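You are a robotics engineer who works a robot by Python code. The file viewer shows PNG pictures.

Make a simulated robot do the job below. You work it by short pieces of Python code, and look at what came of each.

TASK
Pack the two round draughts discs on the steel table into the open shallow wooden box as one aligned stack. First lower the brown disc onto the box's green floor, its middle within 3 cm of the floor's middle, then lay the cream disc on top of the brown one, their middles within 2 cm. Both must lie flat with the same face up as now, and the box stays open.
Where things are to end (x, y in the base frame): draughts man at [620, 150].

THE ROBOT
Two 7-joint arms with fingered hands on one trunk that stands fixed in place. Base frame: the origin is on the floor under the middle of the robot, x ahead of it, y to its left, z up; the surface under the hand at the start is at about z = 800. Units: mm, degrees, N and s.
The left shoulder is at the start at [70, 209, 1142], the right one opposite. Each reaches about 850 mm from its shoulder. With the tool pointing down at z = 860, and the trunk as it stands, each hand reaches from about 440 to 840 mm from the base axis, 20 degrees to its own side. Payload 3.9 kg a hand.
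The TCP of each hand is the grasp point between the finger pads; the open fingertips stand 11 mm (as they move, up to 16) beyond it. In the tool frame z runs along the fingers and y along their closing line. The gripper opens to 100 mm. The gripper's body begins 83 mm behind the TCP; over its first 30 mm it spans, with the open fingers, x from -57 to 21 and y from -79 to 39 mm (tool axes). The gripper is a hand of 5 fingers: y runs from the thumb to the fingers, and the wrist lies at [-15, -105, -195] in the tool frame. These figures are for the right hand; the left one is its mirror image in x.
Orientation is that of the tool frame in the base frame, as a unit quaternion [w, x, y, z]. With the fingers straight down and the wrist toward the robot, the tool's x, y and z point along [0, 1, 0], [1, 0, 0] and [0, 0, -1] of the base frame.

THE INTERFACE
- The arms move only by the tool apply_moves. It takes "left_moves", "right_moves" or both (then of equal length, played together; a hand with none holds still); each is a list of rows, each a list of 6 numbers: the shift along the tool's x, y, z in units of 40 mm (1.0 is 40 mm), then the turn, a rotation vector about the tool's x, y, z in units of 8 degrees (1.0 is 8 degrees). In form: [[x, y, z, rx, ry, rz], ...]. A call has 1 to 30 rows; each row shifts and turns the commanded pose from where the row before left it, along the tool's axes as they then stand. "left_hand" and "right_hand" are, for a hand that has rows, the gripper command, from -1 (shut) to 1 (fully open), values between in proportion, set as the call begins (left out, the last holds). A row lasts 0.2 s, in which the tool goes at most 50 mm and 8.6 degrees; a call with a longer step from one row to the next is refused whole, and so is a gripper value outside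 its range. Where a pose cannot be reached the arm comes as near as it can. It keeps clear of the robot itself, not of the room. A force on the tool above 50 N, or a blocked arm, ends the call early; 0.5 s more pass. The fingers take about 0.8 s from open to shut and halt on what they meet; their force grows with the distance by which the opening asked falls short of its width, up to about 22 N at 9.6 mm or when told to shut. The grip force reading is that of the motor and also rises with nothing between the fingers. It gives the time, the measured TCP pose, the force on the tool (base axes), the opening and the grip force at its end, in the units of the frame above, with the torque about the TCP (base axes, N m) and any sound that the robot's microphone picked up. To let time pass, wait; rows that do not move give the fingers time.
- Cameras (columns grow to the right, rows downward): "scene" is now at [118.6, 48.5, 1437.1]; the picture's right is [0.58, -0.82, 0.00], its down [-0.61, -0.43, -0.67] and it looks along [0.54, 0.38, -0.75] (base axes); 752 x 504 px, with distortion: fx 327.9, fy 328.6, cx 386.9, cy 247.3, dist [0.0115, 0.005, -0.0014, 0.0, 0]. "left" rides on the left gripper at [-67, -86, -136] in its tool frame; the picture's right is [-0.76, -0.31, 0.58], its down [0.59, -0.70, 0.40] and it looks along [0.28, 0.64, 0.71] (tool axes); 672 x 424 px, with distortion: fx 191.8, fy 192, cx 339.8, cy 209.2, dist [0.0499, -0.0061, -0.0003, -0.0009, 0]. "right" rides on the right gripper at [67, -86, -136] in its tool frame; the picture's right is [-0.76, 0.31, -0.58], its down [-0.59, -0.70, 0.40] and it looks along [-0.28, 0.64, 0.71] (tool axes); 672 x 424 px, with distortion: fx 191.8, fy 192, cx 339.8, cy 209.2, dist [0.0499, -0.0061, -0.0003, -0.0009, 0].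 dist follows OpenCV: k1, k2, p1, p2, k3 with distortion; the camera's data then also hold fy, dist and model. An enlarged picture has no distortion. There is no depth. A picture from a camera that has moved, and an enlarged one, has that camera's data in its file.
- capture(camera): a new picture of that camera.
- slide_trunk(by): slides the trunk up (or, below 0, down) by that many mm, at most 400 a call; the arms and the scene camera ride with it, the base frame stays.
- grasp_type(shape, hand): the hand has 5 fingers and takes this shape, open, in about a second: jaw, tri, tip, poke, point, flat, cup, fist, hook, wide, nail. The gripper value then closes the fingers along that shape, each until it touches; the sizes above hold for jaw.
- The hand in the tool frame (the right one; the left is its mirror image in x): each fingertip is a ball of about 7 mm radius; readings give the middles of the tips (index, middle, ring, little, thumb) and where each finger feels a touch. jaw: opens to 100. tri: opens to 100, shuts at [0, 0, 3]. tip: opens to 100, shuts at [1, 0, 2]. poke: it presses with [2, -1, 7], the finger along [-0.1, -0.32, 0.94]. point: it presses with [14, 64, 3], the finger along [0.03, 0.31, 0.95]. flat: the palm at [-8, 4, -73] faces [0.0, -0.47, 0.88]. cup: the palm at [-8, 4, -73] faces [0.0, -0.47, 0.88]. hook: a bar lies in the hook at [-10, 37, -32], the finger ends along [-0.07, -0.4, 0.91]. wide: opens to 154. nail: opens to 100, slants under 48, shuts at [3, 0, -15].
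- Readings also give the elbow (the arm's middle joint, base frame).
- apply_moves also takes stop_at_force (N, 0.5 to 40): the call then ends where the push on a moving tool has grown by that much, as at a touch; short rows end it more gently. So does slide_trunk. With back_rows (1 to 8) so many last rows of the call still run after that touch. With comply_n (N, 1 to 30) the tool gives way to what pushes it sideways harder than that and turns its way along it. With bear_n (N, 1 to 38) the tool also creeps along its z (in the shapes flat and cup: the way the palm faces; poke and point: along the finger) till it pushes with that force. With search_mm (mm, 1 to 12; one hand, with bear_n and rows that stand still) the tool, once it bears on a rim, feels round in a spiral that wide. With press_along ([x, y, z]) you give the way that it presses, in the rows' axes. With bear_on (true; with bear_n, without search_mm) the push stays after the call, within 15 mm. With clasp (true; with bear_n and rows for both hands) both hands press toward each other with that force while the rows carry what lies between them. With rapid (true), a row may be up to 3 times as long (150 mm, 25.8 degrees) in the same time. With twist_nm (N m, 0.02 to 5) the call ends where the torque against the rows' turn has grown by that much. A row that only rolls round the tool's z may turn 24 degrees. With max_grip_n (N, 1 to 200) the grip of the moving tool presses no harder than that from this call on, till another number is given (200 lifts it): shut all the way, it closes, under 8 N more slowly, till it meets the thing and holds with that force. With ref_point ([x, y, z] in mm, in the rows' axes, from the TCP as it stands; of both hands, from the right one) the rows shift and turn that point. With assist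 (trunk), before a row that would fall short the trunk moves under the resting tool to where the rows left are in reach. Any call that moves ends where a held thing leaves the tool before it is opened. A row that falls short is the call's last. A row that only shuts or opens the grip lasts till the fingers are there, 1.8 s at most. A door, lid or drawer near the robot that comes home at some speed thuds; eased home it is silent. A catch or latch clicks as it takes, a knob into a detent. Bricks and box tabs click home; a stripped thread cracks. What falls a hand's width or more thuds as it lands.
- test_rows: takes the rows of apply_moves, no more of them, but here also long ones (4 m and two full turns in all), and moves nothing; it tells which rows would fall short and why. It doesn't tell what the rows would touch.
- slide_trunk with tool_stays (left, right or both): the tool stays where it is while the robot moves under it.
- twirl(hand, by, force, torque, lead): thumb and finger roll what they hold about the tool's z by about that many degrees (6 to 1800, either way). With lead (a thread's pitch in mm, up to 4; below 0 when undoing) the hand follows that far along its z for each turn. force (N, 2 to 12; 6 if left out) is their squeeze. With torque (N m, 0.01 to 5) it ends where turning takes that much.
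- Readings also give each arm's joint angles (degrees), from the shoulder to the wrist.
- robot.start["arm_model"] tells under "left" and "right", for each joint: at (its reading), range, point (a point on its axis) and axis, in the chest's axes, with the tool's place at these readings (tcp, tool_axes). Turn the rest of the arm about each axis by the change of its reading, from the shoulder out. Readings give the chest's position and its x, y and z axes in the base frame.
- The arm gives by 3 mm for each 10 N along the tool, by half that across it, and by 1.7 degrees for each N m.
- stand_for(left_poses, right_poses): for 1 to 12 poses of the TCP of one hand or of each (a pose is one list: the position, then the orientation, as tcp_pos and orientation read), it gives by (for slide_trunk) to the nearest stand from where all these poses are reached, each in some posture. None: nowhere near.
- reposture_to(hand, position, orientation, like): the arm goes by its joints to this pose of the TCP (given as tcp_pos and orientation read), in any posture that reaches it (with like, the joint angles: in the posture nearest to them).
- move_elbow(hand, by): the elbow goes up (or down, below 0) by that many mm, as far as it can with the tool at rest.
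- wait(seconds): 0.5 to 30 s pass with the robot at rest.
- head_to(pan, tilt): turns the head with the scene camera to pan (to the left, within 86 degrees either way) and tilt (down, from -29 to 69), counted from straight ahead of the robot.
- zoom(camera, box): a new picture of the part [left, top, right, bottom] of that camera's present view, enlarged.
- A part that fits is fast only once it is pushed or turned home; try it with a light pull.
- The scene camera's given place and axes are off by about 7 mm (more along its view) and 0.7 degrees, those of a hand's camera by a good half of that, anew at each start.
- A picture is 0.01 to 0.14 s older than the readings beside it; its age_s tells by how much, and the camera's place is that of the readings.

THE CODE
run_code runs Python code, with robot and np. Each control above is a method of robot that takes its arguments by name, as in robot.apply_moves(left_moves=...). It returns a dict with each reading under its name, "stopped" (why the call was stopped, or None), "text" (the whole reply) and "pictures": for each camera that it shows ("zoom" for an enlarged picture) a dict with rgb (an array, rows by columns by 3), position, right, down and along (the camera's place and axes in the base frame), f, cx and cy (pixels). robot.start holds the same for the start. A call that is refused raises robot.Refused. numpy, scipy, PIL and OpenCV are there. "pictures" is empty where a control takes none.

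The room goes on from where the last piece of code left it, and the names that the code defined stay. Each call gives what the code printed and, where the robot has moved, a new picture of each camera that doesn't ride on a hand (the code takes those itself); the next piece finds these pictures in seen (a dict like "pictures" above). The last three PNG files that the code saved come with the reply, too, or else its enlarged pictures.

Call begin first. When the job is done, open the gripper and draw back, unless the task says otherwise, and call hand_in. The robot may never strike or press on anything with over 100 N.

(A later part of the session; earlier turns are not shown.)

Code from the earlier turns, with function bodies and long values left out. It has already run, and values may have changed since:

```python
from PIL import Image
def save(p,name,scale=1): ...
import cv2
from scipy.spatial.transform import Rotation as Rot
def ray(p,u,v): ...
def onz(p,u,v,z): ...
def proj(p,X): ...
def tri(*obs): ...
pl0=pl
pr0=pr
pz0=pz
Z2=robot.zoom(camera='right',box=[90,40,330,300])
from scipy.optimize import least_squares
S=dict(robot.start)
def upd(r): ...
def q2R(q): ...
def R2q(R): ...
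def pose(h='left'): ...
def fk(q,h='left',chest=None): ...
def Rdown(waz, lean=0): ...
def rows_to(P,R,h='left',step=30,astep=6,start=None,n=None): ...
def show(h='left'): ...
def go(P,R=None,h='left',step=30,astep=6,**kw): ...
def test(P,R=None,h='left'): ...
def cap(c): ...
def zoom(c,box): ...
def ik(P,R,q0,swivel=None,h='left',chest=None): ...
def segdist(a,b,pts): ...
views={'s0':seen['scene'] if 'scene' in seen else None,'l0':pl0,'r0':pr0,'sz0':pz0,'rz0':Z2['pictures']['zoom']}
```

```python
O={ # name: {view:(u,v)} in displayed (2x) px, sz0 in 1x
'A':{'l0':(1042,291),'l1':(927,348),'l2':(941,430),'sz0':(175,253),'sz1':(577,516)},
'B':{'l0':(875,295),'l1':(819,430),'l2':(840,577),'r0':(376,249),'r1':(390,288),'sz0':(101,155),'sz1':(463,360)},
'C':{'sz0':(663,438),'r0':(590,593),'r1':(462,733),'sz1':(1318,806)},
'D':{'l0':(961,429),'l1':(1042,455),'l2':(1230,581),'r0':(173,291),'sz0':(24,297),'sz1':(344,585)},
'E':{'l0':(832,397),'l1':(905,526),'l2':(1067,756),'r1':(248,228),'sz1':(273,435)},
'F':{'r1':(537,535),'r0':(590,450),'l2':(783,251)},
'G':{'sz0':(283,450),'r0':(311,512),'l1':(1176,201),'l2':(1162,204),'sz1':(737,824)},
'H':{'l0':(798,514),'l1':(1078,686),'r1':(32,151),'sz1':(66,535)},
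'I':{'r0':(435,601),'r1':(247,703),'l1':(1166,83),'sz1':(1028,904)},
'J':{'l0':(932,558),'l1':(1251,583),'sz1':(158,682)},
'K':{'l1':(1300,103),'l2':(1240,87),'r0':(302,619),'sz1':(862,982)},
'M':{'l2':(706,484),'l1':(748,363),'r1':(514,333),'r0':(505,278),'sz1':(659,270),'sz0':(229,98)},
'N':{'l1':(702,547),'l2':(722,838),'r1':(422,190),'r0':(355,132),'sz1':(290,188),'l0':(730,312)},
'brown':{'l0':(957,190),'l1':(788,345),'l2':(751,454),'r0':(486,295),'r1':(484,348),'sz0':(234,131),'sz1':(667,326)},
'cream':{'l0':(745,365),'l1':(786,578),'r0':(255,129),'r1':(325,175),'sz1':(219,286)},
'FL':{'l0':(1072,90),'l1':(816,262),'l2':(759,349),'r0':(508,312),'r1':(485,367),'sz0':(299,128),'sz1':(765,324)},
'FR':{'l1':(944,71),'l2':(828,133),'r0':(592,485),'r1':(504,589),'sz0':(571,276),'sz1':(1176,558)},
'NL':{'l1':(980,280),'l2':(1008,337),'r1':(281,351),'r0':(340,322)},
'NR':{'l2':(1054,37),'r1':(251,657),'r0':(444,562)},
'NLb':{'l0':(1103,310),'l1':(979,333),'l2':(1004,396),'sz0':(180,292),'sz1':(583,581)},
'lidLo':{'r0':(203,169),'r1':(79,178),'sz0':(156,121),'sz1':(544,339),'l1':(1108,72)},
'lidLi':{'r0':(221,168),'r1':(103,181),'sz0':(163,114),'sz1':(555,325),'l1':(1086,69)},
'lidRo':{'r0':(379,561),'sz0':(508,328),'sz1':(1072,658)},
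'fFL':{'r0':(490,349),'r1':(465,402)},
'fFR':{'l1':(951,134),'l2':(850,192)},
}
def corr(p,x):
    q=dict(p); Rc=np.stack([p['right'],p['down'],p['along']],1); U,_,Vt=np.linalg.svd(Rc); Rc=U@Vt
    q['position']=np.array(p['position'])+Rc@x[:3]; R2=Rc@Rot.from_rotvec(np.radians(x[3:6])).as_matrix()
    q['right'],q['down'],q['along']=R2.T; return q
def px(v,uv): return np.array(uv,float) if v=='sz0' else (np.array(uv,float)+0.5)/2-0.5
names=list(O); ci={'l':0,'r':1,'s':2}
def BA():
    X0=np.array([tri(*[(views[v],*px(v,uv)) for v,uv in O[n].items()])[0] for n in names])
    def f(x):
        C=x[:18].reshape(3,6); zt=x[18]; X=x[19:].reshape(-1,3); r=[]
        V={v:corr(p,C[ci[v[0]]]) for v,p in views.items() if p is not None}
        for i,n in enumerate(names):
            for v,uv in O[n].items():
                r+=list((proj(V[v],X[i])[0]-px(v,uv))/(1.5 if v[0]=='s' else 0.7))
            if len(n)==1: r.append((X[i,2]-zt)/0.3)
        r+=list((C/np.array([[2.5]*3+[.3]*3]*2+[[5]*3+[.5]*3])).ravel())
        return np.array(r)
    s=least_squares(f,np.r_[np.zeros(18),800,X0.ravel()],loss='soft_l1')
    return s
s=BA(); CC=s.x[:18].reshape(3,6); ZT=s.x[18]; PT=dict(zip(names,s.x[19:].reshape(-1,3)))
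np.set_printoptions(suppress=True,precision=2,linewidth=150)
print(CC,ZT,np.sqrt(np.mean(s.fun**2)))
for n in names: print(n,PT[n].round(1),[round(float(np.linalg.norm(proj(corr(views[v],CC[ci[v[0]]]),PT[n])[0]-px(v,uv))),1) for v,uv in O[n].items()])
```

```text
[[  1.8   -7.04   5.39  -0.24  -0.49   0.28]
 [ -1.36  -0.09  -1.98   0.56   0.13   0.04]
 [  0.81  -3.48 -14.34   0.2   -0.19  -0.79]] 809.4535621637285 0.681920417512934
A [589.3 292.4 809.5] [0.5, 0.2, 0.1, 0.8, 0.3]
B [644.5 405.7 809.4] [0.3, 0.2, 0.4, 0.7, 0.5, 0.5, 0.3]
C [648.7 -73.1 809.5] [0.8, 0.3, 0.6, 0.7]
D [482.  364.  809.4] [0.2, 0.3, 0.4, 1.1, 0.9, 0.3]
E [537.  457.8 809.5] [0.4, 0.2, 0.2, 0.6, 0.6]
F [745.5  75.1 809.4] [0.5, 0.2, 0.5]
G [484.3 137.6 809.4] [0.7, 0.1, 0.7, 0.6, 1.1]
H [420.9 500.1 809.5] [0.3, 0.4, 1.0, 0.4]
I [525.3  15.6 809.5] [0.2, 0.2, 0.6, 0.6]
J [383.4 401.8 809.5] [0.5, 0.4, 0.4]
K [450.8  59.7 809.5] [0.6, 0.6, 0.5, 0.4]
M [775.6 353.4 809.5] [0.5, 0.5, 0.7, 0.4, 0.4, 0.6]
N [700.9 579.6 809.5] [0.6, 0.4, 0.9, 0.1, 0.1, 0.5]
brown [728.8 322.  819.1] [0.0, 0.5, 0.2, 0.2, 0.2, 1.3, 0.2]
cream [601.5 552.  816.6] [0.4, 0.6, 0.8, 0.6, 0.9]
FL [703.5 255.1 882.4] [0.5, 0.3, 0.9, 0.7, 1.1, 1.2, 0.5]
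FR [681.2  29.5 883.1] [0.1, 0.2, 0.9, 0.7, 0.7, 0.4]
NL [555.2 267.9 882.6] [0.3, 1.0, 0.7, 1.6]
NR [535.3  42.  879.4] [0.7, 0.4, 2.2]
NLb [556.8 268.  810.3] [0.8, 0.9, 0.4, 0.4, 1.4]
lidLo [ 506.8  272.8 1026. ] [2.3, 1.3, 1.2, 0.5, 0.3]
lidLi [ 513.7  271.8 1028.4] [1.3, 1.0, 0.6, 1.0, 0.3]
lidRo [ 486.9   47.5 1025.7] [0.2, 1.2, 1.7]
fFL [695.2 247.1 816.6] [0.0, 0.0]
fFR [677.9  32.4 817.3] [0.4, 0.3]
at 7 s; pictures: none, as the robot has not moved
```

```python
r=upd(robot.head_to(pan=-10,tilt=30))
p=cap('scene'); pc=corr(p,CC[2])
def draw_arm(pc,h,name,scale=2,rad=(40,50,60)):
    im=cv2.resize(pc['rgb'].astype(np.uint8),None,fx=scale,fy=scale,interpolation=cv2.INTER_CUBIC).copy()
    _,_,pts,_=fk(S[h+'_joint angles'],h)
    e,w=pts[3],pts[5]; d=(w-e)/np.linalg.norm(w-e)
    for t in np.linspace(0,1,6):
        c=e+(w-e)*t; n=np.cross(d,c-pc['position']); n/=np.linalg.norm(n)
        for rr,col in [(0,(255,255,0))]+list(zip(rad,[(255,0,0),(0,255,0),(0,100,255)])):
            for sg in(1,-1):
                X=c+sg*rr*n
                if (X-pc['position'])@pc['along']<20: continue
                u=(proj(pc,X)[0]+.5)*scale; cv2.circle(im,(int(u[0]),int(u[1])),3,col,-1)
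    Image.fromarray(im).save(name)
draw_arm(pc,'right','a.png')
upd(robot.head_to(pan=35,tilt=42))
r=upd(robot.grasp_type(shape='tri',hand='left')); print(r['text'])
save(cap('left'),'l.png',2)
save(zoom('right',[140,0,300,130]),'r.png')
```

```text
time: 11.1
left_tcp_pos: [660.9, 400.9, 982.2]
left_orientation: [0.002, 0.94, 0.342, 0.002]
left_contact_force: [-0.3, 0.3, -0.4]
left_moment: [0.02, -0.01, 0.0]
left_gripper_width: 99.8
left_grasp_force: 0.1
left_shape: tri
left_fingertips: [[-8.7, 55.3, 0.2], [8.8, 56.9, 4.0], [25.4, -16.2, -37.3], [35.8, -12.5, -40.9], [1.0, -58.6, 3.1]]
left_joint angles: [110.8, 18.1, -29.4, 42.4, -142.6, 85.0, 56.7]
left_elbow: [330.4, 310.2, 1267.1]
right_tcp_pos: [690.6, 39.6, 1147.3]
right_orientation: [0.0, 0.383, 0.924, 0.0]
right_contact_force: [-0.3, 0.3, 0.1]
right_moment: [0.0, 0.0, 0.01]
right_gripper_width: 100.1
right_grasp_force: 0.1
right_shape: jaw
right_fingertips: [[5.9, 55.4, -0.4], [-11.0, 56.7, 3.7], [-28.0, 57.3, -0.8], [-43.4, 52.4, -20.4], [-0.4, -58.4, 3.3]]
right_joint angles: [123.0, 0.9, 44.1, 45.1, -7.5, -61.5, -3.8]
right_elbow: [325.4, -192.2, 1333.7]
trunk travel left (down, up): [-834.0, 6.0]
chest position: [0.3, -0.8, 1193.5]
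chest axes: [[1.0, 0.0, 0.0], [0.0, 1.0, 0.0], [0.0, 0.0, 1.0]]
head pan, tilt: [34.9, 41.9]
at 11 s; pictures: scene, a.png, l.png, r.png
```

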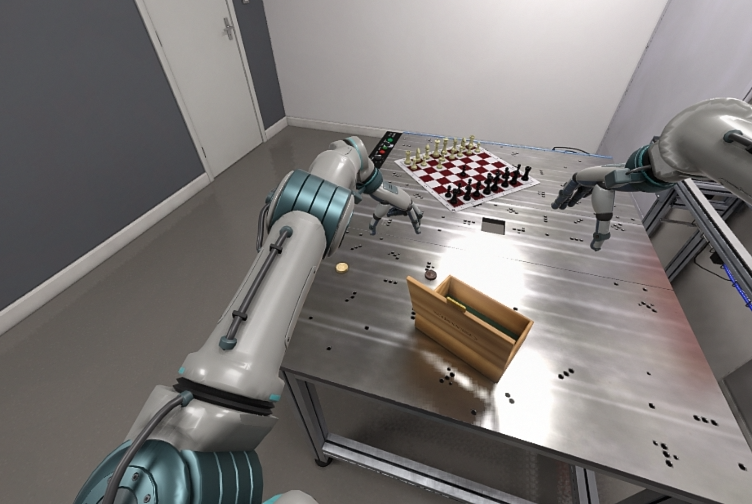

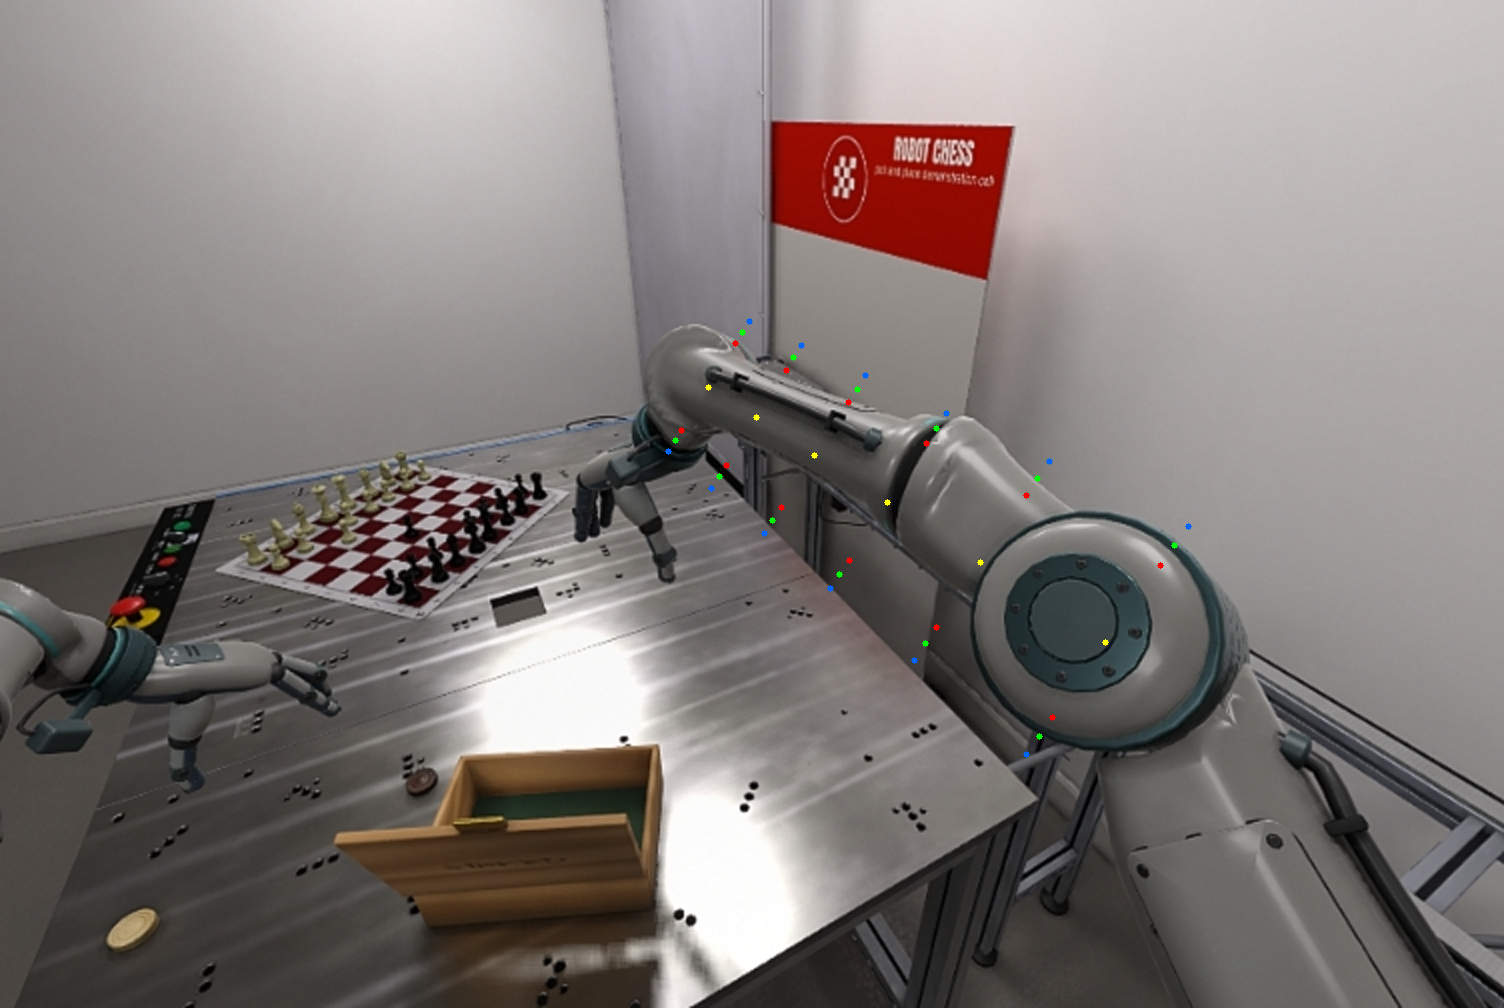

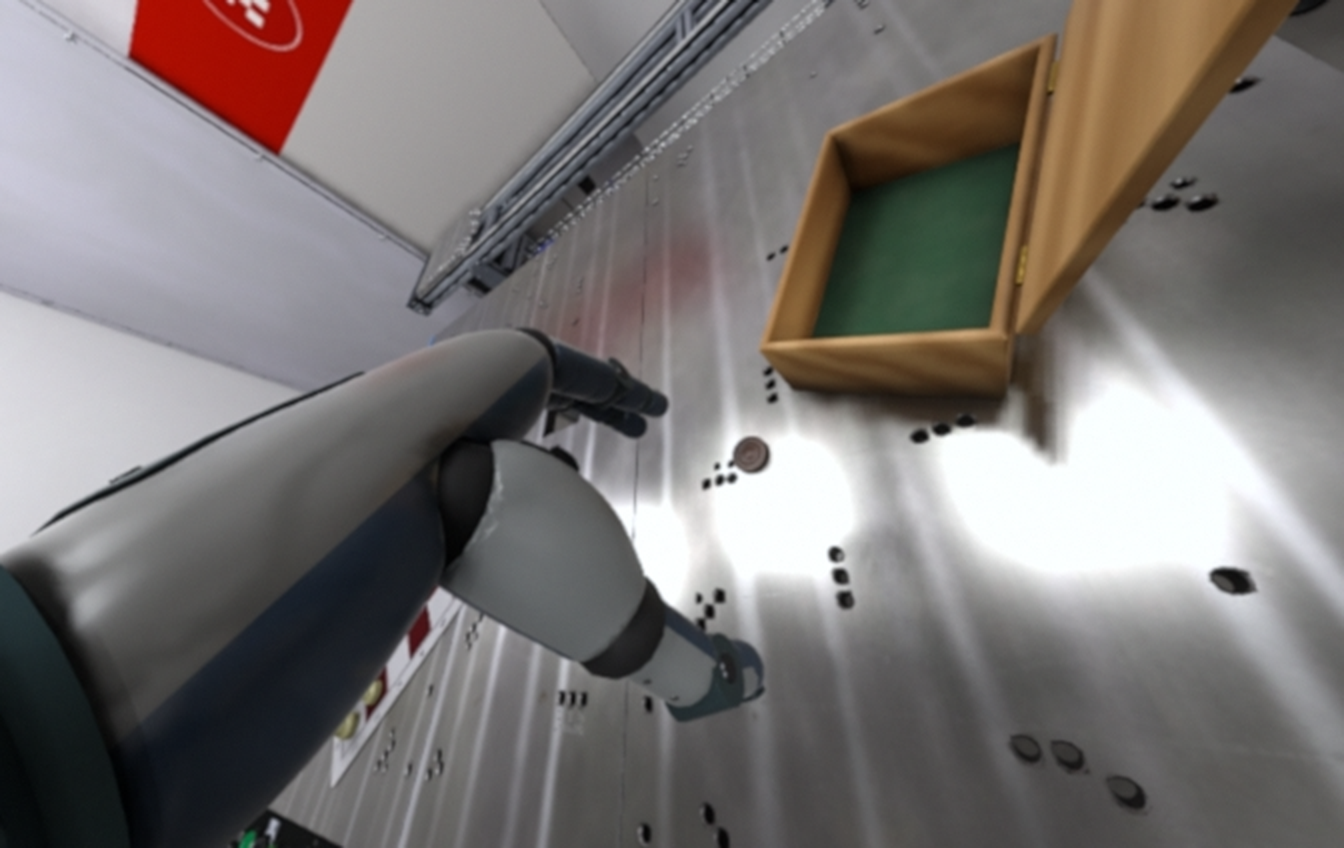

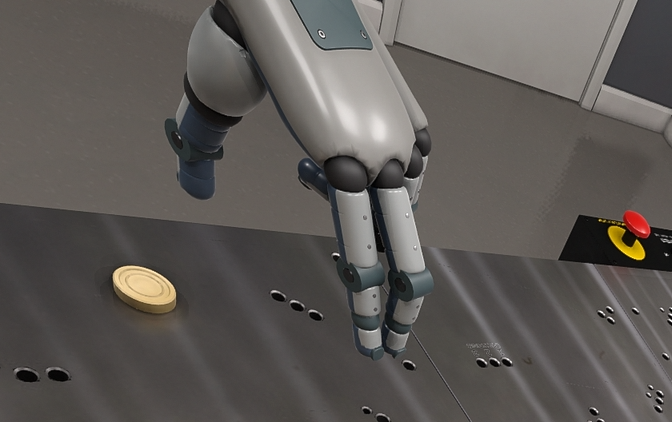

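```python
zb=zoom('scene',[415,258,447,290]); u=proj(corr(cap('scene'),CC[2]),PT['cream'])[0]
zc=zoom('scene',[u[0]-16,u[1]-16,u[0]+16,u[1]+16])
print(zb['rgb'].shape,zb['f'],zc['f'])
Image.fromarray(np.hstack([zb['rgb'],zc['rgb']]).astype(np.uint8)).save('z.png')
Z0=[[0]*6]
ims=[]
for sh in('tri','tip','nail'):
    upd(robot.grasp_type(shape=sh,hand='left'))
    for w in(55,45,33):
        r=upd(robot.apply_moves(left_moves=Z0*3,left_hand=w/50-1))
        print(sh,w,S['left_gripper_width'],S['left_fingertips'])
    ims.append(np.hstack([zoom('right',[160,30,280,130])['rgb'],zoom('left',[280,200,400,300])['rgb']]))
Image.fromarray(np.vstack(ims).astype(np.uint8)).save('a.png')
```

```text
(503, 752, 3) 5135.6 5135.6
tri 55 57.8 [[-9.3, 34.4, 4.0], [8.5, 35.1, 3.9], [24.1, -17.2, -41.1], [33.0, -14.9, -49.0], [-0.3, -36.3, 3.0]]
tri 45 43.4 [[-9.0, 29.8, 4.1], [8.6, 29.2, 3.4], [23.1, -17.4, -41.0], [33.0, -14.9, -49.0], [0.1, -29.6, 3.1]]
tri 33 33.2 [[-7.4, 23.9, 3.9], [8.1, 22.8, 4.4], [23.1, -17.4, -41.0], [33.0, -14.9, -49.0], [-0.5, -25.7, 2.9]]
tip 55 53.3 [[0.1, 34.6, 4.1], [8.6, -12.2, -31.9], [23.1, -17.4, -41.0], [33.0, -14.9, -49.0], [0.1, -35.5, 2.9]]
tip 45 45.7 [[-0.2, 29.0, 4.0], [8.6, -12.2, -31.9], [23.8, -17.0, -40.8], [32.4, -14.8, -49.2], [0.0, -31.1, 3.2]]
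tip 33 33.5 [[-0.6, 23.5, 3.2], [9.6, -10.9, -32.2], [23.6, -16.8, -40.9], [33.3, -15.7, -49.3], [0.0, -23.3, 3.1]]
nail 55 54.8 [[0.5, 33.7, -9.9], [9.3, -11.7, -31.3], [23.3, -17.0, -40.5], [33.3, -15.7, -49.3], [0.3, -34.9, -10.5]]
nail 45 44.1 [[-0.3, 30.3, -14.1], [9.3, -11.7, -31.3], [23.3, -17.0, -40.5], [33.3, -15.7, -49.3], [-2.2, -29.5, -13.0]]
nail 33 32.4 [[-1.6, 23.4, -14.0], [9.3, -11.7, -31.3], [23.3, -17.0, -40.5], [33.3, -15.3, -49.5], [-2.0, -23.7, -14.8]]
at 27 s; pictures: scene, z.png, a.png
```

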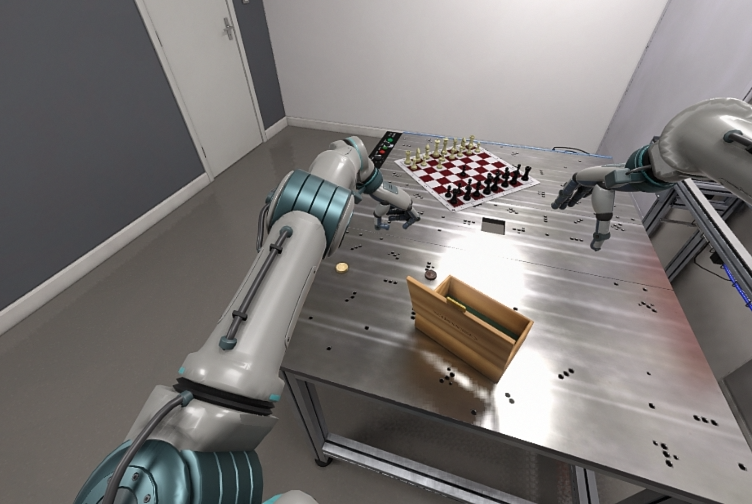

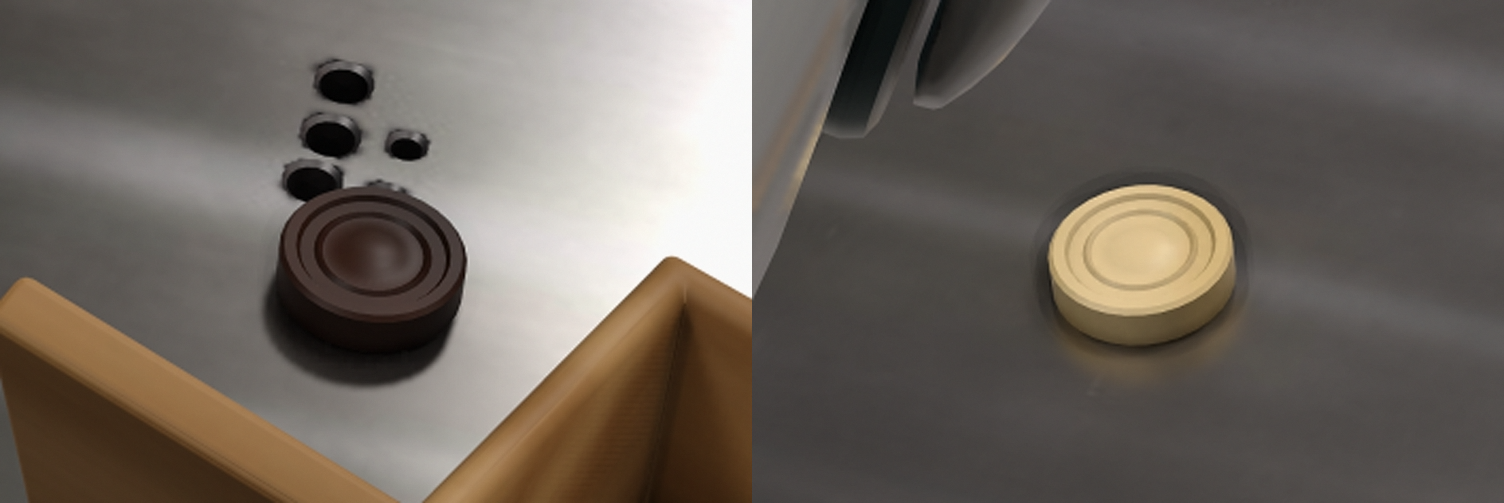

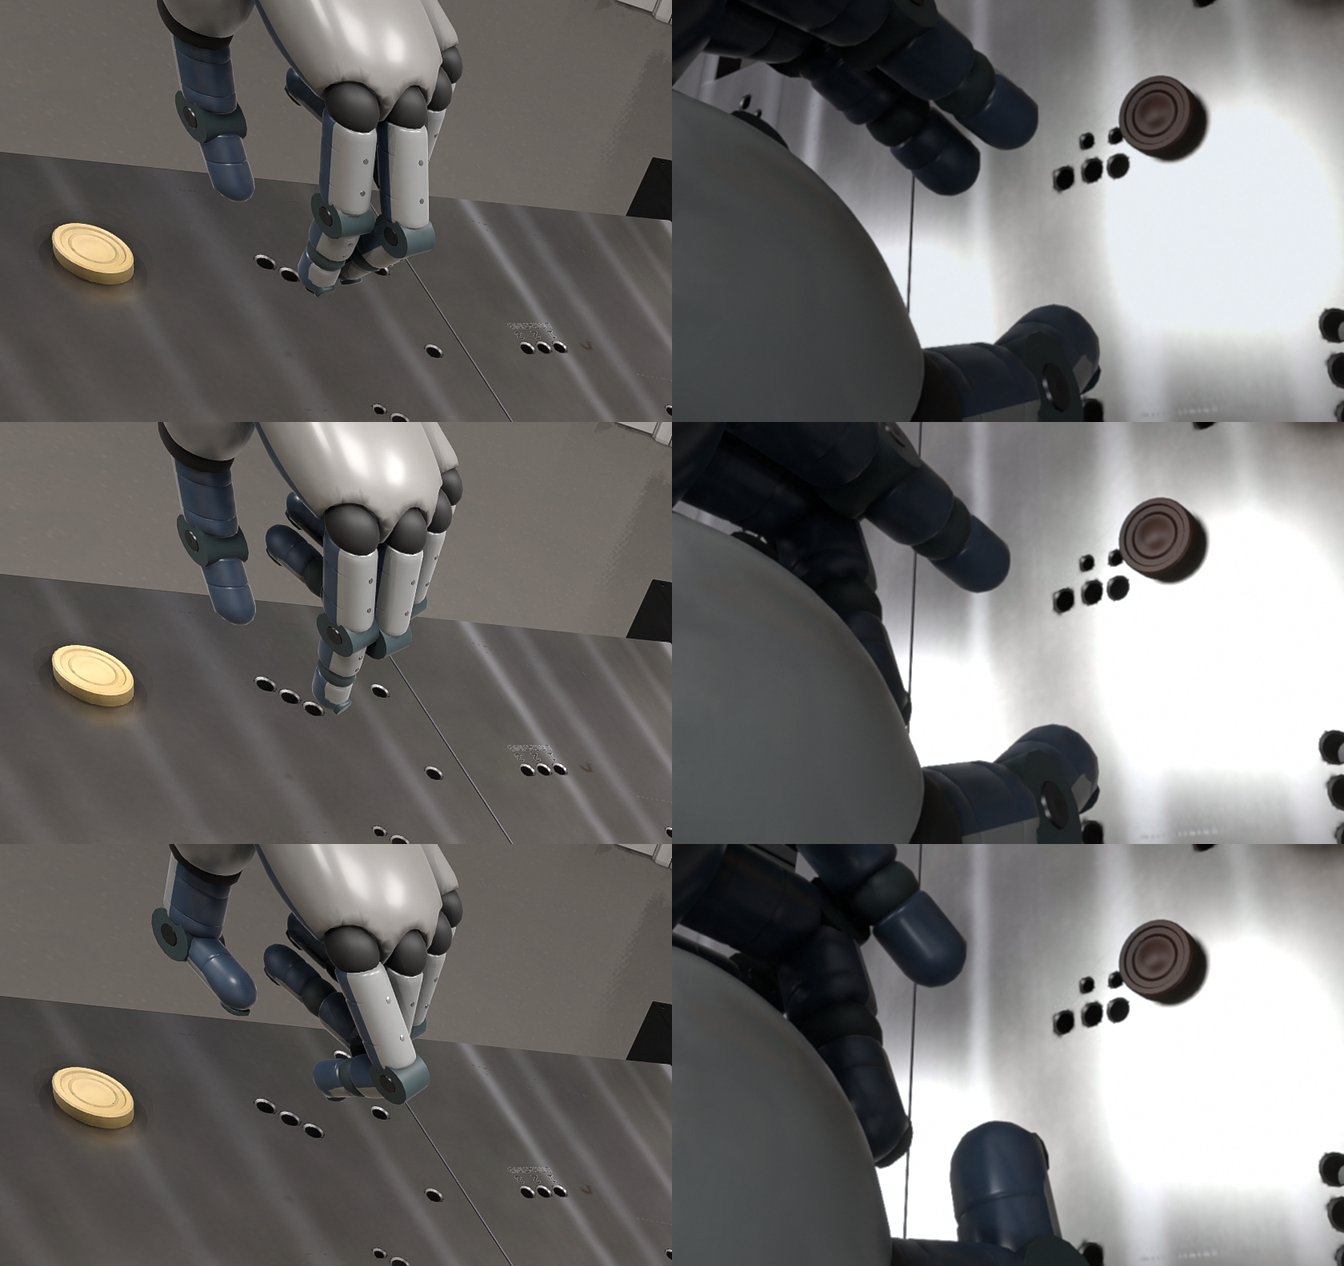

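```python
upd(robot.grasp_type(shape='tri',hand='left'))
lA=np.array([512,272,1028.]);lB=np.array([491,47,1028.]);hA=np.array([552,268,882.]);hB=np.array([531,42,882.])
LID=np.array([(1-s)*((1-t)*lA+t*lB)+s*((1-t)*hA+t*hB) for s in np.linspace(0,1,20) for t in np.linspace(0,1,40)])
cs=[PT['FL'],PT['FR'],np.array([534,42,882.]),PT['NL']]
RIM=np.array([cs[i]*(1-t)+cs[(i+1)%4]*t for i in range(4) for t in np.linspace(0,1,40)])
def clear(q,chest=None):
    p,R,pts,ax=fk(q,chest=chest)
    w=pts[5]; e=w+ax[4]*330*np.sign(ax[4]@(pts[3]-w))
    cam=p+R@np.array([-67,-86,-136.])
    return dict(fore=round(segdist(e,w,LID)),wr=round(np.linalg.norm(LID-w,axis=1).min()),cam=round(np.linalg.norm(LID-cam,axis=1).min()),camrim=round(np.linalg.norm(RIM-cam,axis=1).min()))
qn=np.array(S['left_joint angles'])
for P in ([619,149,826],[626,158,826]):
 for waz in (80,85,90,95,100,110):
  for sw in (-20,0,20):
    q,c=ik(np.array(P),Rdown(waz),qn,sw,chest=[0.3,0,1198])
    print(P,waz,sw,q.round(0),round(c,2),fk(q,chest=[0.3,0,1198])[2][3].round(0),clear(q,[0.3,0,1198]))
for waz in (90,100,110,120,130,150):
    q,c=ik(np.array([729,322,818]),Rdown(waz),qn,10); print('brown',waz,q.round(0),round(c,2),clear(q))
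```

```text
[619, 149, 826] 80 -20 [  93.   -3.  -19.   39. -148.   89.   27.] 0.0 [ 360.  203. 1184.] {'fore': 75, 'wr': 135, 'cam': 39, 'camrim': 81}
[619, 149, 826] 80 0 [  94.    3.   -2.   39. -164.   84.   33.] 0.06 [ 359.  227. 1189.] {'fore': 76, 'wr': 134, 'cam': 38, 'camrim': 81}
[619, 149, 826] 80 20 [  96.    4.    0.   42. -164.   80.   33.] 8.41 [ 359.  231. 1198.] {'fore': 76, 'wr': 129, 'cam': 34, 'camrim': 78}
[619, 149, 826] 85 -20 [  96.   -4.  -19.   45. -143.   85.   30.] 0.0 [ 360.  200. 1198.] {'fore': 75, 'wr': 126, 'cam': 31, 'camrim': 80}
[619, 149, 826] 85 0 [  97.    4.   -1.   45. -161.   78.   37.] 0.0 [ 359.  231. 1203.] {'fore': 76, 'wr': 126, 'cam': 31, 'camrim': 80}
[619, 149, 826] 85 20 [  98.    6.    4.   47. -164.   74.   38.] 5.28 [ 358.  239. 1209.] {'fore': 75, 'wr': 122, 'cam': 28, 'camrim': 78}
[619, 149, 826] 90 -20 [  98.   -4.  -19.   50. -139.   80.   32.] 0.0 [ 359.  197. 1210.] {'fore': 74, 'wr': 117, 'cam': 24, 'camrim': 79}
[619, 149, 826] 90 0 [  99.    5.   -1.   50. -157.   72.   40.] 0.0 [ 358.  232. 1216.] {'fore': 75, 'wr': 117, 'cam': 24, 'camrim': 79}
[619, 149, 826] 90 20 [ 100.    9.    7.   51. -164.   68.   43.] 2.99 [ 357.  248. 1218.] {'fore': 73, 'wr': 114, 'cam': 22, 'camrim': 78}
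[619, 149, 826] 95 -20 [ 100.   -5.  -18.   54. -135.   76.   35.] 0.0 [ 359.  193. 1220.] {'fore': 72, 'wr': 108, 'cam': 18, 'camrim': 80}
[619, 149, 826] 95 0 [ 102.    5.   -1.   54. -153.   67.   43.] 0.0 [ 358.  233. 1227.] {'fore': 72, 'wr': 108, 'cam': 18, 'camrim': 80}
[619, 149, 826] 95 20 [ 102.   11.    9.   55. -164.   62.   48.] 1.43 [ 354.  257. 1226.] {'fore': 70, 'wr': 106, 'cam': 16, 'camrim': 79}
[619, 149, 826] 100 -20 [ 102.   -6.  -18.   58. -130.   72.   37.] 0.0 [ 358.  190. 1230.] {'fore': 69, 'wr': 99, 'cam': 12, 'camrim': 81}
[619, 149, 826] 100 0 [ 104.    5.   -1.   58. -148.   62.   45.] 0.0 [ 356.  233. 1237.] {'fore': 69, 'wr': 99, 'cam': 12, 'camrim': 81}
[619, 149, 826] 100 20 [ 103.   13.   12.   59. -164.   56.   54.] 0.49 [ 352.  266. 1234.] {'fore': 66, 'wr': 98, 'cam': 11, 'camrim': 80}
[619, 149, 826] 110 -20 [ 105.   -7.  -18.   66. -121.   64.   41.] 0.0 [ 355.  183. 1246.] {'fore': 61, 'wr': 82, 'cam': 4, 'camrim': 83}
[619, 149, 826] 110 0 [ 107.    5.   -1.   66. -139.   53.   50.] 0.0 [ 353.  232. 1254.] {'fore': 61, 'wr': 82, 'cam': 4, 'camrim': 83}
[619, 149, 826] 110 20 [ 106.   16.   15.   66. -162.   45.   63.] 0.0 [ 347.  281. 1246.] {'fore': 58, 'wr': 82, 'cam': 4, 'camrim': 83}
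[626, 158, 826] 80 -20 [  90.   -1.  -19.   32. -150.   92.   28.] 0.0 [ 358.  213. 1169.] {'fore': 71, 'wr': 140, 'cam': 45, 'camrim': 80}
[626, 158, 826] 80 0 [  91.    4.   -4.   34. -164.   87.   33.] 0.31 [ 358.  230. 1175.] {'fore': 73, 'wr': 139, 'cam': 43, 'camrim': 80}
[626, 158, 826] 80 20 [  94.    5.   -1.   38. -164.   83.   33.] 10.19 [ 359.  233. 1186.] {'fore': 74, 'wr': 134, 'cam': 39, 'camrim': 79}
[626, 158, 826] 85 -20 [  93.   -2.  -19.   39. -145.   87.   31.] 0.0 [ 360.  209. 1186.] {'fore': 74, 'wr': 132, 'cam': 37, 'camrim': 81}
[626, 158, 826] 85 0 [  94.    5.   -0.   39. -163.   81.   37.] 0.0 [ 359.  235. 1190.] {'fore': 75, 'wr': 132, 'cam': 37, 'camrim': 81}
[626, 158, 826] 85 20 [  96.    6.    2.   43. -164.   77.   37.] 6.57 [ 358.  240. 1198.] {'fore': 75, 'wr': 127, 'cam': 33, 'camrim': 78}
[626, 158, 826] 90 -20 [  96.   -3.  -19.   45. -141.   82.   33.] 0.0 [ 360.  205. 1200.] {'fore': 74, 'wr': 123, 'cam': 30, 'camrim': 80}
[626, 158, 826] 90 0 [  97.    5.   -1.   45. -159.   75.   40.] 0.0 [ 359.  236. 1205.] {'fore': 75, 'wr': 123, 'cam': 30, 'camrim': 80}
[626, 158, 826] 90 20 [  98.    8.    5.   47. -164.   71.   42.] 3.9 [ 357.  248. 1209.] {'fore': 73, 'wr': 119, 'cam': 27, 'camrim': 78}
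[626, 158, 826] 95 -20 [  98.   -3.  -19.   50. -136.   77.   35.] 0.0 [ 360.  201. 1211.] {'fore': 73, 'wr': 114, 'cam': 24, 'camrim': 79}
[626, 158, 826] 95 0 [ 100.    6.   -1.   50. -155.   69.   43.] 0.0 [ 358.  237. 1217.] {'fore': 74, 'wr': 114, 'cam': 24, 'camrim': 79}
[626, 158, 826] 95 20 [ 100.   10.    8.   51. -164.   65.   48.] 2.03 [ 355.  257. 1218.] {'fore': 71, 'wr': 111, 'cam': 22, 'camrim': 78}
[626, 158, 826] 100 -20 [ 100.   -4.  -19.   55. -132.   73.   38.] 0.0 [ 359.  198. 1222.] {'fore': 71, 'wr': 105, 'cam': 18, 'camrim': 80}
[626, 158, 826] 100 0 [ 102.    6.   -1.   55. -150.   64.   46.] 0.0 [ 357.  237. 1229.] {'fore': 71, 'wr': 105, 'cam': 18, 'camrim': 80}
[626, 158, 826] 100 20 [ 102.   13.   11.   55. -164.   59.   53.] 0.84 [ 353.  266. 1227.] {'fore': 68, 'wr': 103, 'cam': 17, 'camrim': 79}
[626, 158, 826] 110 -20 [ 104.   -6.  -18.   63. -123.   65.   42.] 0.0 [ 356.  190. 1240.] {'fore': 64, 'wr': 87, 'cam': 8, 'camrim': 81}
[626, 158, 826] 110 0 [ 106.    5.   -2.   63. -141.   54.   51.] 0.0 [ 354.  237. 1247.] {'fore': 64, 'wr': 87, 'cam': 8, 'camrim': 81}
[626, 158, 826] 110 20 [ 104.   16.   15.   63. -164.   47.   63.] 0.0 [ 347.  283. 1240.] {'fore': 60, 'wr': 87, 'cam': 8, 'camrim': 81}
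brown 90 [  69.   13. -138.   11.  -25.   85.   38.] 293.01 {'fore': 69, 'wr': 175, 'cam': 113, 'camrim': 119}
brown 100 [  69.   13. -136.   11.  -23.   82.   47.] 209.11 {'fore': 71, 'wr': 176, 'cam': 104, 'camrim': 111}
brown 110 [  69.   13. -134.   11.  -22.   79.   56.] 135.91 {'fore': 72, 'wr': 176, 'cam': 97, 'camrim': 103}
brown 120 [  68.   13. -133.   11.  -22.   76.   66.] 76.84 {'fore': 72, 'wr': 175, 'cam': 91, 'camrim': 96}
brown 130 [  68.   13. -133.   11.  -21.   73.   76.] 34.16 {'fore': 71, 'wr': 174, 'cam': 88, 'camrim': 91}
brown 150 [  81.   18.   10.   16. -164.   52.   97.] 0.19 {'fore': 89, 'wr': 169, 'cam': 92, 'camrim': 83}
at 28 s; pictures: scene
```

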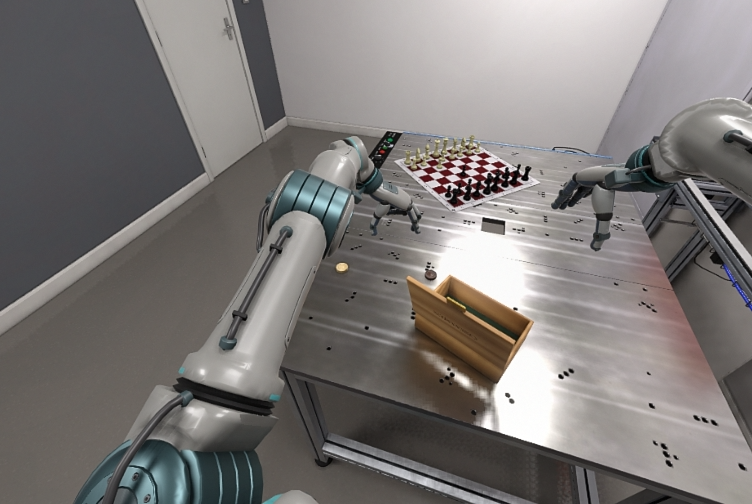

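```python
for ch in (1193,1160):
 for waz in (145,150,155,160):
  for sw in (-10,10):
    q,c=ik(np.array([729,322,815]),Rdown(waz),qn,sw,chest=[0.3,0,ch]); print('brown',ch,waz,sw,q.round(0),round(c,2),clear(q,[0.3,0,ch]))
go([725,330,960],Rdown(153),left_hand=0.15)
print(clear(S['left_joint angles']))
go([729,322,890],Rdown(153),step=15)
print(clear(S['left_joint angles']))
views['l3']=cap('left'); save(views['l3'],'l.png',2)
save(cap('right'),'r.png',2)
```

```text
brown 1193 145 -10 [  68.   13. -134.   11.  -22.   67.   92.] 2.74 {'fore': 66, 'wr': 170, 'cam': 89, 'camrim': 82}
brown 1193 145 10 [  68.   13. -134.   11.  -22.   67.   92.] 2.74 {'fore': 66, 'wr': 170, 'cam': 89, 'camrim': 82}
brown 1193 150 -10 [  68.   12. -134.   11.  -22.   66.   98.] 0.09 {'fore': 64, 'wr': 169, 'cam': 91, 'camrim': 81}
brown 1193 150 10 [  81.   18.   11.   15. -164.   52.   98.] 0.23 {'fore': 87, 'wr': 168, 'cam': 91, 'camrim': 81}
brown 1193 155 -10 [  87.   14.   -9.   26. -141.   47.   97.] 0.0 {'fore': 85, 'wr': 161, 'cam': 91, 'camrim': 77}
brown 1193 155 10 [  86.   19.   11.   26. -163.   44.  103.] 0.0 {'fore': 92, 'wr': 161, 'cam': 91, 'camrim': 77}
brown 1193 160 -10 [  90.   13.  -10.   33. -137.   40.  100.] 0.0 {'fore': 84, 'wr': 153, 'cam': 91, 'camrim': 73}
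brown 1193 160 10 [  90.   19.    9.   33. -162.   36.  109.] 0.0 {'fore': 93, 'wr': 153, 'cam': 91, 'camrim': 73}
brown 1160 145 -10 [  72.   12. -120.   11.  -39.   73.   91.] 0.01 {'fore': 64, 'wr': 179, 'cam': 96, 'camrim': 87}
brown 1160 145 10 [  86.   19.    8.   19. -164.   57.   92.] 0.3 {'fore': 90, 'wr': 178, 'cam': 95, 'camrim': 86}
brown 1160 150 -10 [  91.   15.  -10.   28. -142.   52.   92.] 0.0 {'fore': 86, 'wr': 170, 'cam': 93, 'camrim': 82}
brown 1160 150 10 [  91.   20.    9.   28. -164.   49.   97.] 0.0 {'fore': 95, 'wr': 170, 'cam': 93, 'camrim': 82}
brown 1160 155 -10 [  95.   13.  -11.   35. -139.   46.   95.] 0.0 {'fore': 86, 'wr': 161, 'cam': 91, 'camrim': 77}
brown 1160 155 10 [  95.   20.    8.   35. -162.   42.  103.] 0.0 {'fore': 96, 'wr': 161, 'cam': 91, 'camrim': 77}
brown 1160 160 -10 [  97.   12.  -11.   41. -136.   41.   99.] 0.0 {'fore': 84, 'wr': 153, 'cam': 91, 'camrim': 73}
brown 1160 160 10 [  98.   20.    7.   41. -162.   36.  109.] 0.0 {'fore': 94, 'wr': 153, 'cam': 91, 'camrim': 73}
t 29.6 left [723.2 331.5 957.1] waz 153.2 z [-0. -0. -1.] F [-0.1, -0.1, 0.0] w 54.9 g 0.0 stop None
   q [108.3, 5.3, -31.8, 46.6, -126.2, 60.6, 87.6] elbow [350.6, 251.5, 1260.8] chest [0.2, -0.3, 1193.5]
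{'fore': 186, 'wr': 214, 'cam': 131, 'camrim': 218}
t 31.0 left [730.6 321.5 891.7] waz 152.9 z [ 0.01  0.   -1.  ] F [0.3, -0.5, -0.1] w 58.1 g 0.0 stop None
   q [99.5, 7.0, -28.0, 40.3, -123.7, 54.9, 88.0] elbow [356.9, 257.4, 1211.8] chest [0.0, -0.4, 1192.6]
{'fore': 133, 'wr': 180, 'cam': 111, 'camrim': 150}
at 31 s; pictures: scene, l.png, r.png
```

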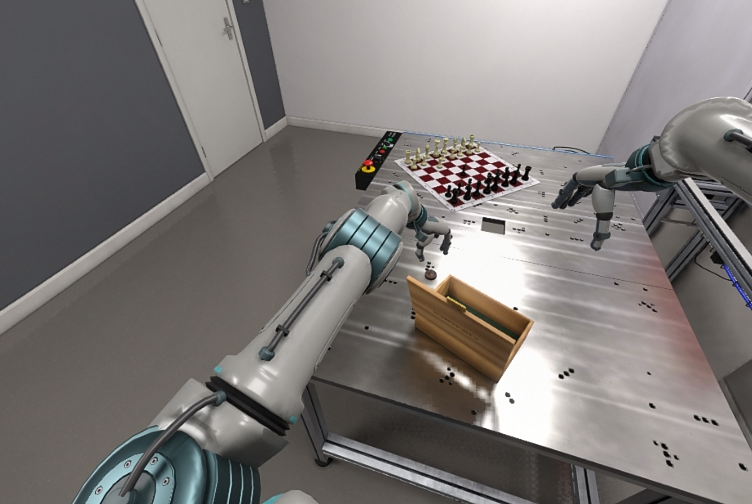

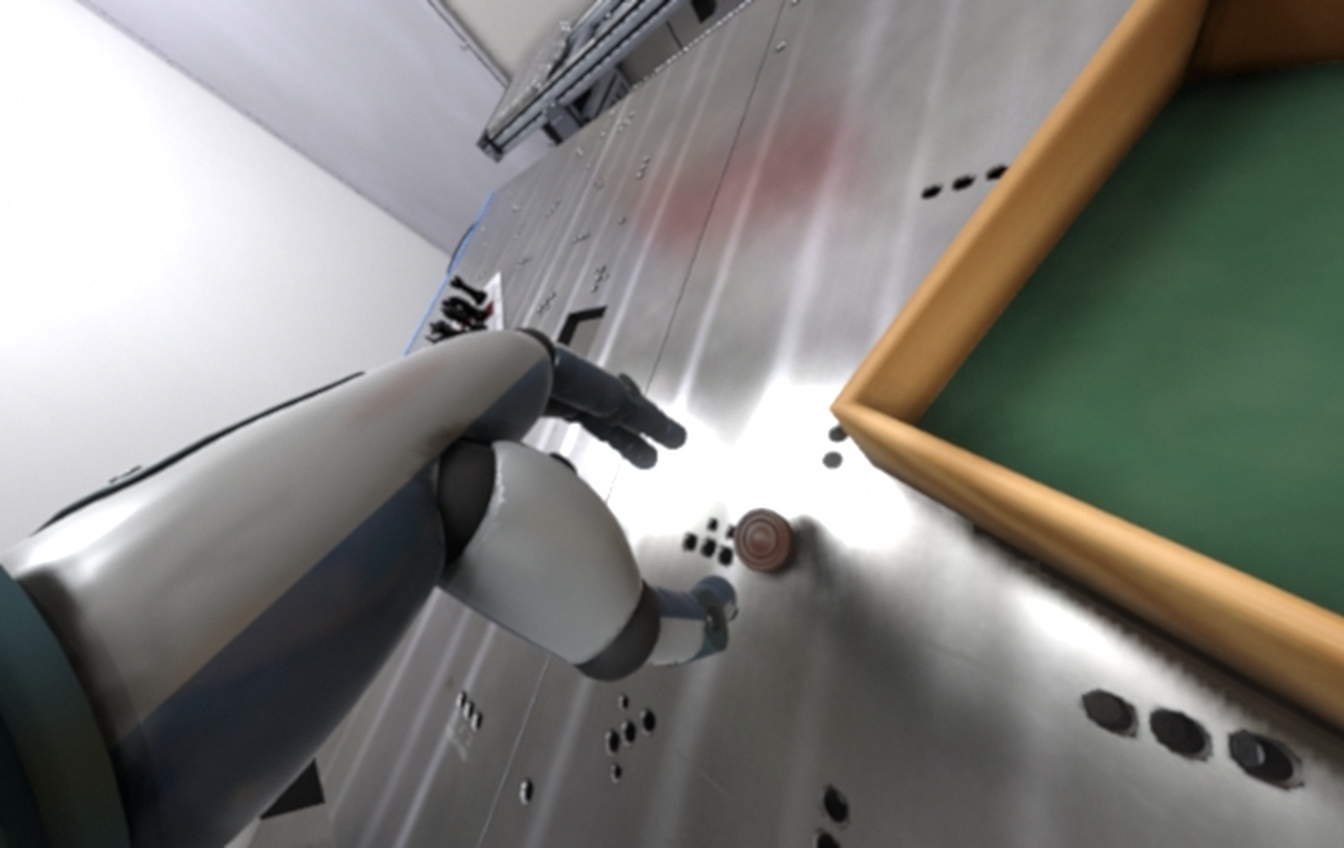

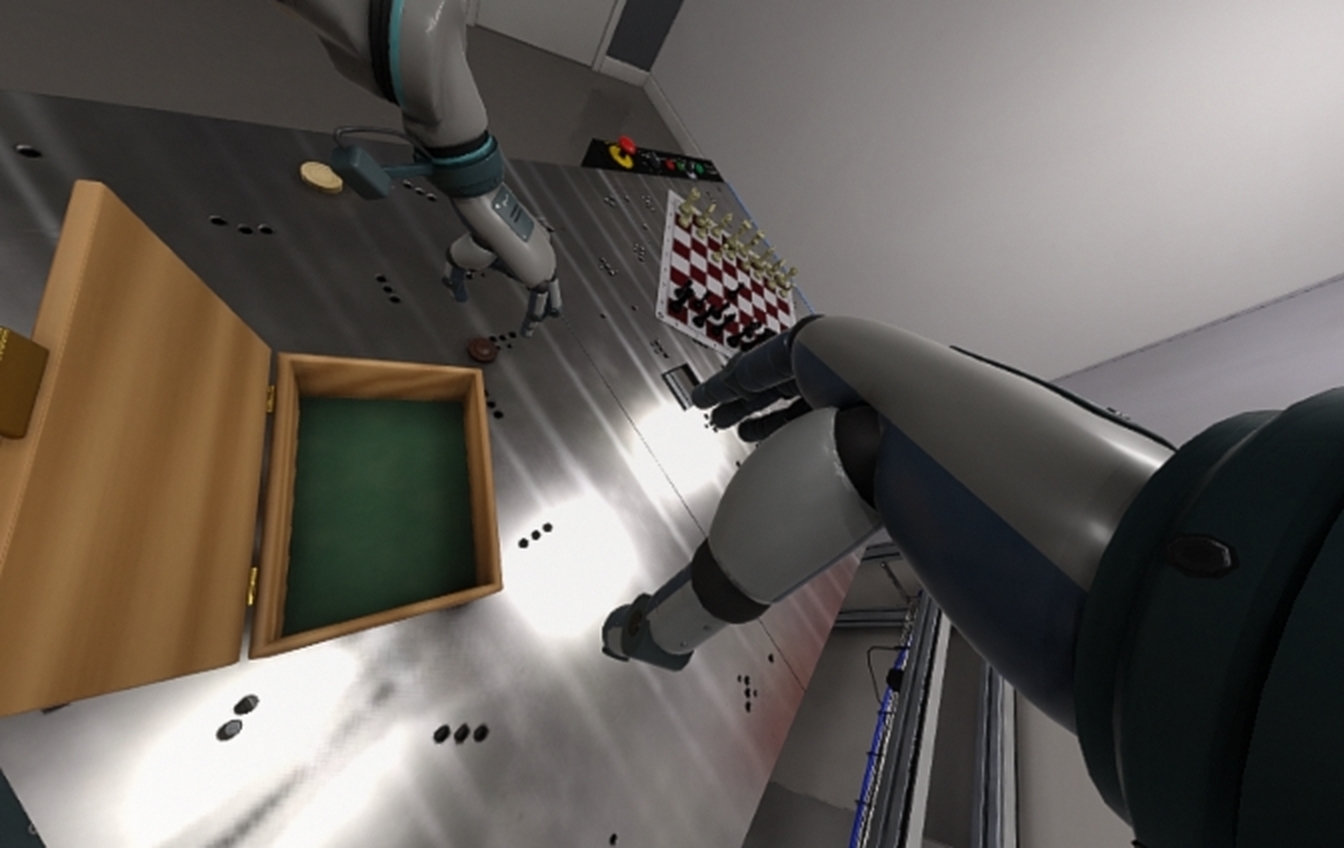

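```python
CMD={'left':pose('left'),'right':pose('right')}
def go(P,R=None,h='left',step=30,astep=6,blend=0.3,pad=0,**kw):
    if R is None: R=CMD[h][1]
    rows=rows_to(P,R,h,step,astep,start=CMD[h])+[[0]*6]*pad
    for i in range(0,len(rows),30):
        r=upd(robot.apply_moves(**{h+'_moves':rows[i:i+30]},**kw))
        if r['stopped']: break
    p,Rm=pose(h)
    if r['stopped'] or np.linalg.norm(p-P)>8: CMD[h]=(p,Rm if np.degrees(Rot.from_matrix(R.T@Rm).magnitude())>2 else R)
    else: CMD[h]=(np.array(P,float)*(1-blend)+p*blend, R@Rot.from_rotvec(blend*Rot.from_matrix(R.T@Rm).as_rotvec()).as_matrix())
    show(h); return r
def tips(h='left'):
    p,R=pose(h); return p+np.array(S[h+'_fingertips'])@R.T
def circ(c,r,n=40): return np.array([[c[0]+r*np.cos(a),c[1]+r*np.sin(a),c[2]] for a in np.linspace(0,2*np.pi,n)])
def overlay(p,cam,discs=(),scale=1.5,tp=True):
    pc=corr(p,CC[ci[cam[0]]]); im=cv2.resize(p['rgb'].astype(np.uint8),None,fx=scale,fy=scale,interpolation=cv2.INTER_CUBIC).copy()
    for c in discs:
        for u in proj(pc,circ(c,17.2)): cv2.circle(im,tuple(int(x) for x in (u+.5)*scale),1,(0,255,0),-1)
    if tp:
      for t in tips()[[0,1,4]]:
        u=(proj(pc,t)[0]+.5)*scale; rr=7*pc['f']*scale/((t-pc['position'])@pc['along'])
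        cv2.circle(im,tuple(int(x) for x in u),int(rr),(255,0,0),1)
    return im
def zat(cam,X,half):
    p=corr(cap(cam),CC[ci[cam[0]]]); u=proj(p,X)[0]
    H,W=p['rgb'].shape[:2]; hw=half*W/H
    u=np.array([np.clip(u[0],hw,W-hw),np.clip(u[1],half,H-half)])
    return zoom(cam,[u[0]-hw,u[1]-half,u[0]+hw,u[1]+half])
go([729,322,845],Rdown(155),step=10)
print(clear(S['left_joint angles']),S['left_fingertips'])
views['l4']=cap('left')
zl=zat('left',[729,322,830],60); zs=zat('scene',[729,322,830],28); zr=zat('right',[729,322,830],30)
for z,c in((zl,'left'),(zs,'scene'),(zr,'right')): Image.fromarray(overlay(z,c,[PT['brown']])).save(c+'.png')
```

```text
t 32.4 left [728.8 321.1 846.1] waz 154.8 z [ 0.  0. -1.] F [0.2, -0.6, 0.9] w 58.1 g 0.2 stop None
   q [92.7, 7.9, -27.3, 35.3, -120.7, 51.4, 89.6] elbow [355.1, 258.1, 1178.0] chest [-0.2, -0.4, 1192.6]
{'fore': 98, 'wr': 166, 'cam': 98, 'camrim': 106} [[-8.7, 34.9, 3.8], [9.1, 35.7, 4.4], [22.8, -17.0, -41.1], [32.6, -16.5, -48.6], [1.2, -36.9, 2.8]]
at 33 s; pictures: scene, left.png, scene.png, right.png
```

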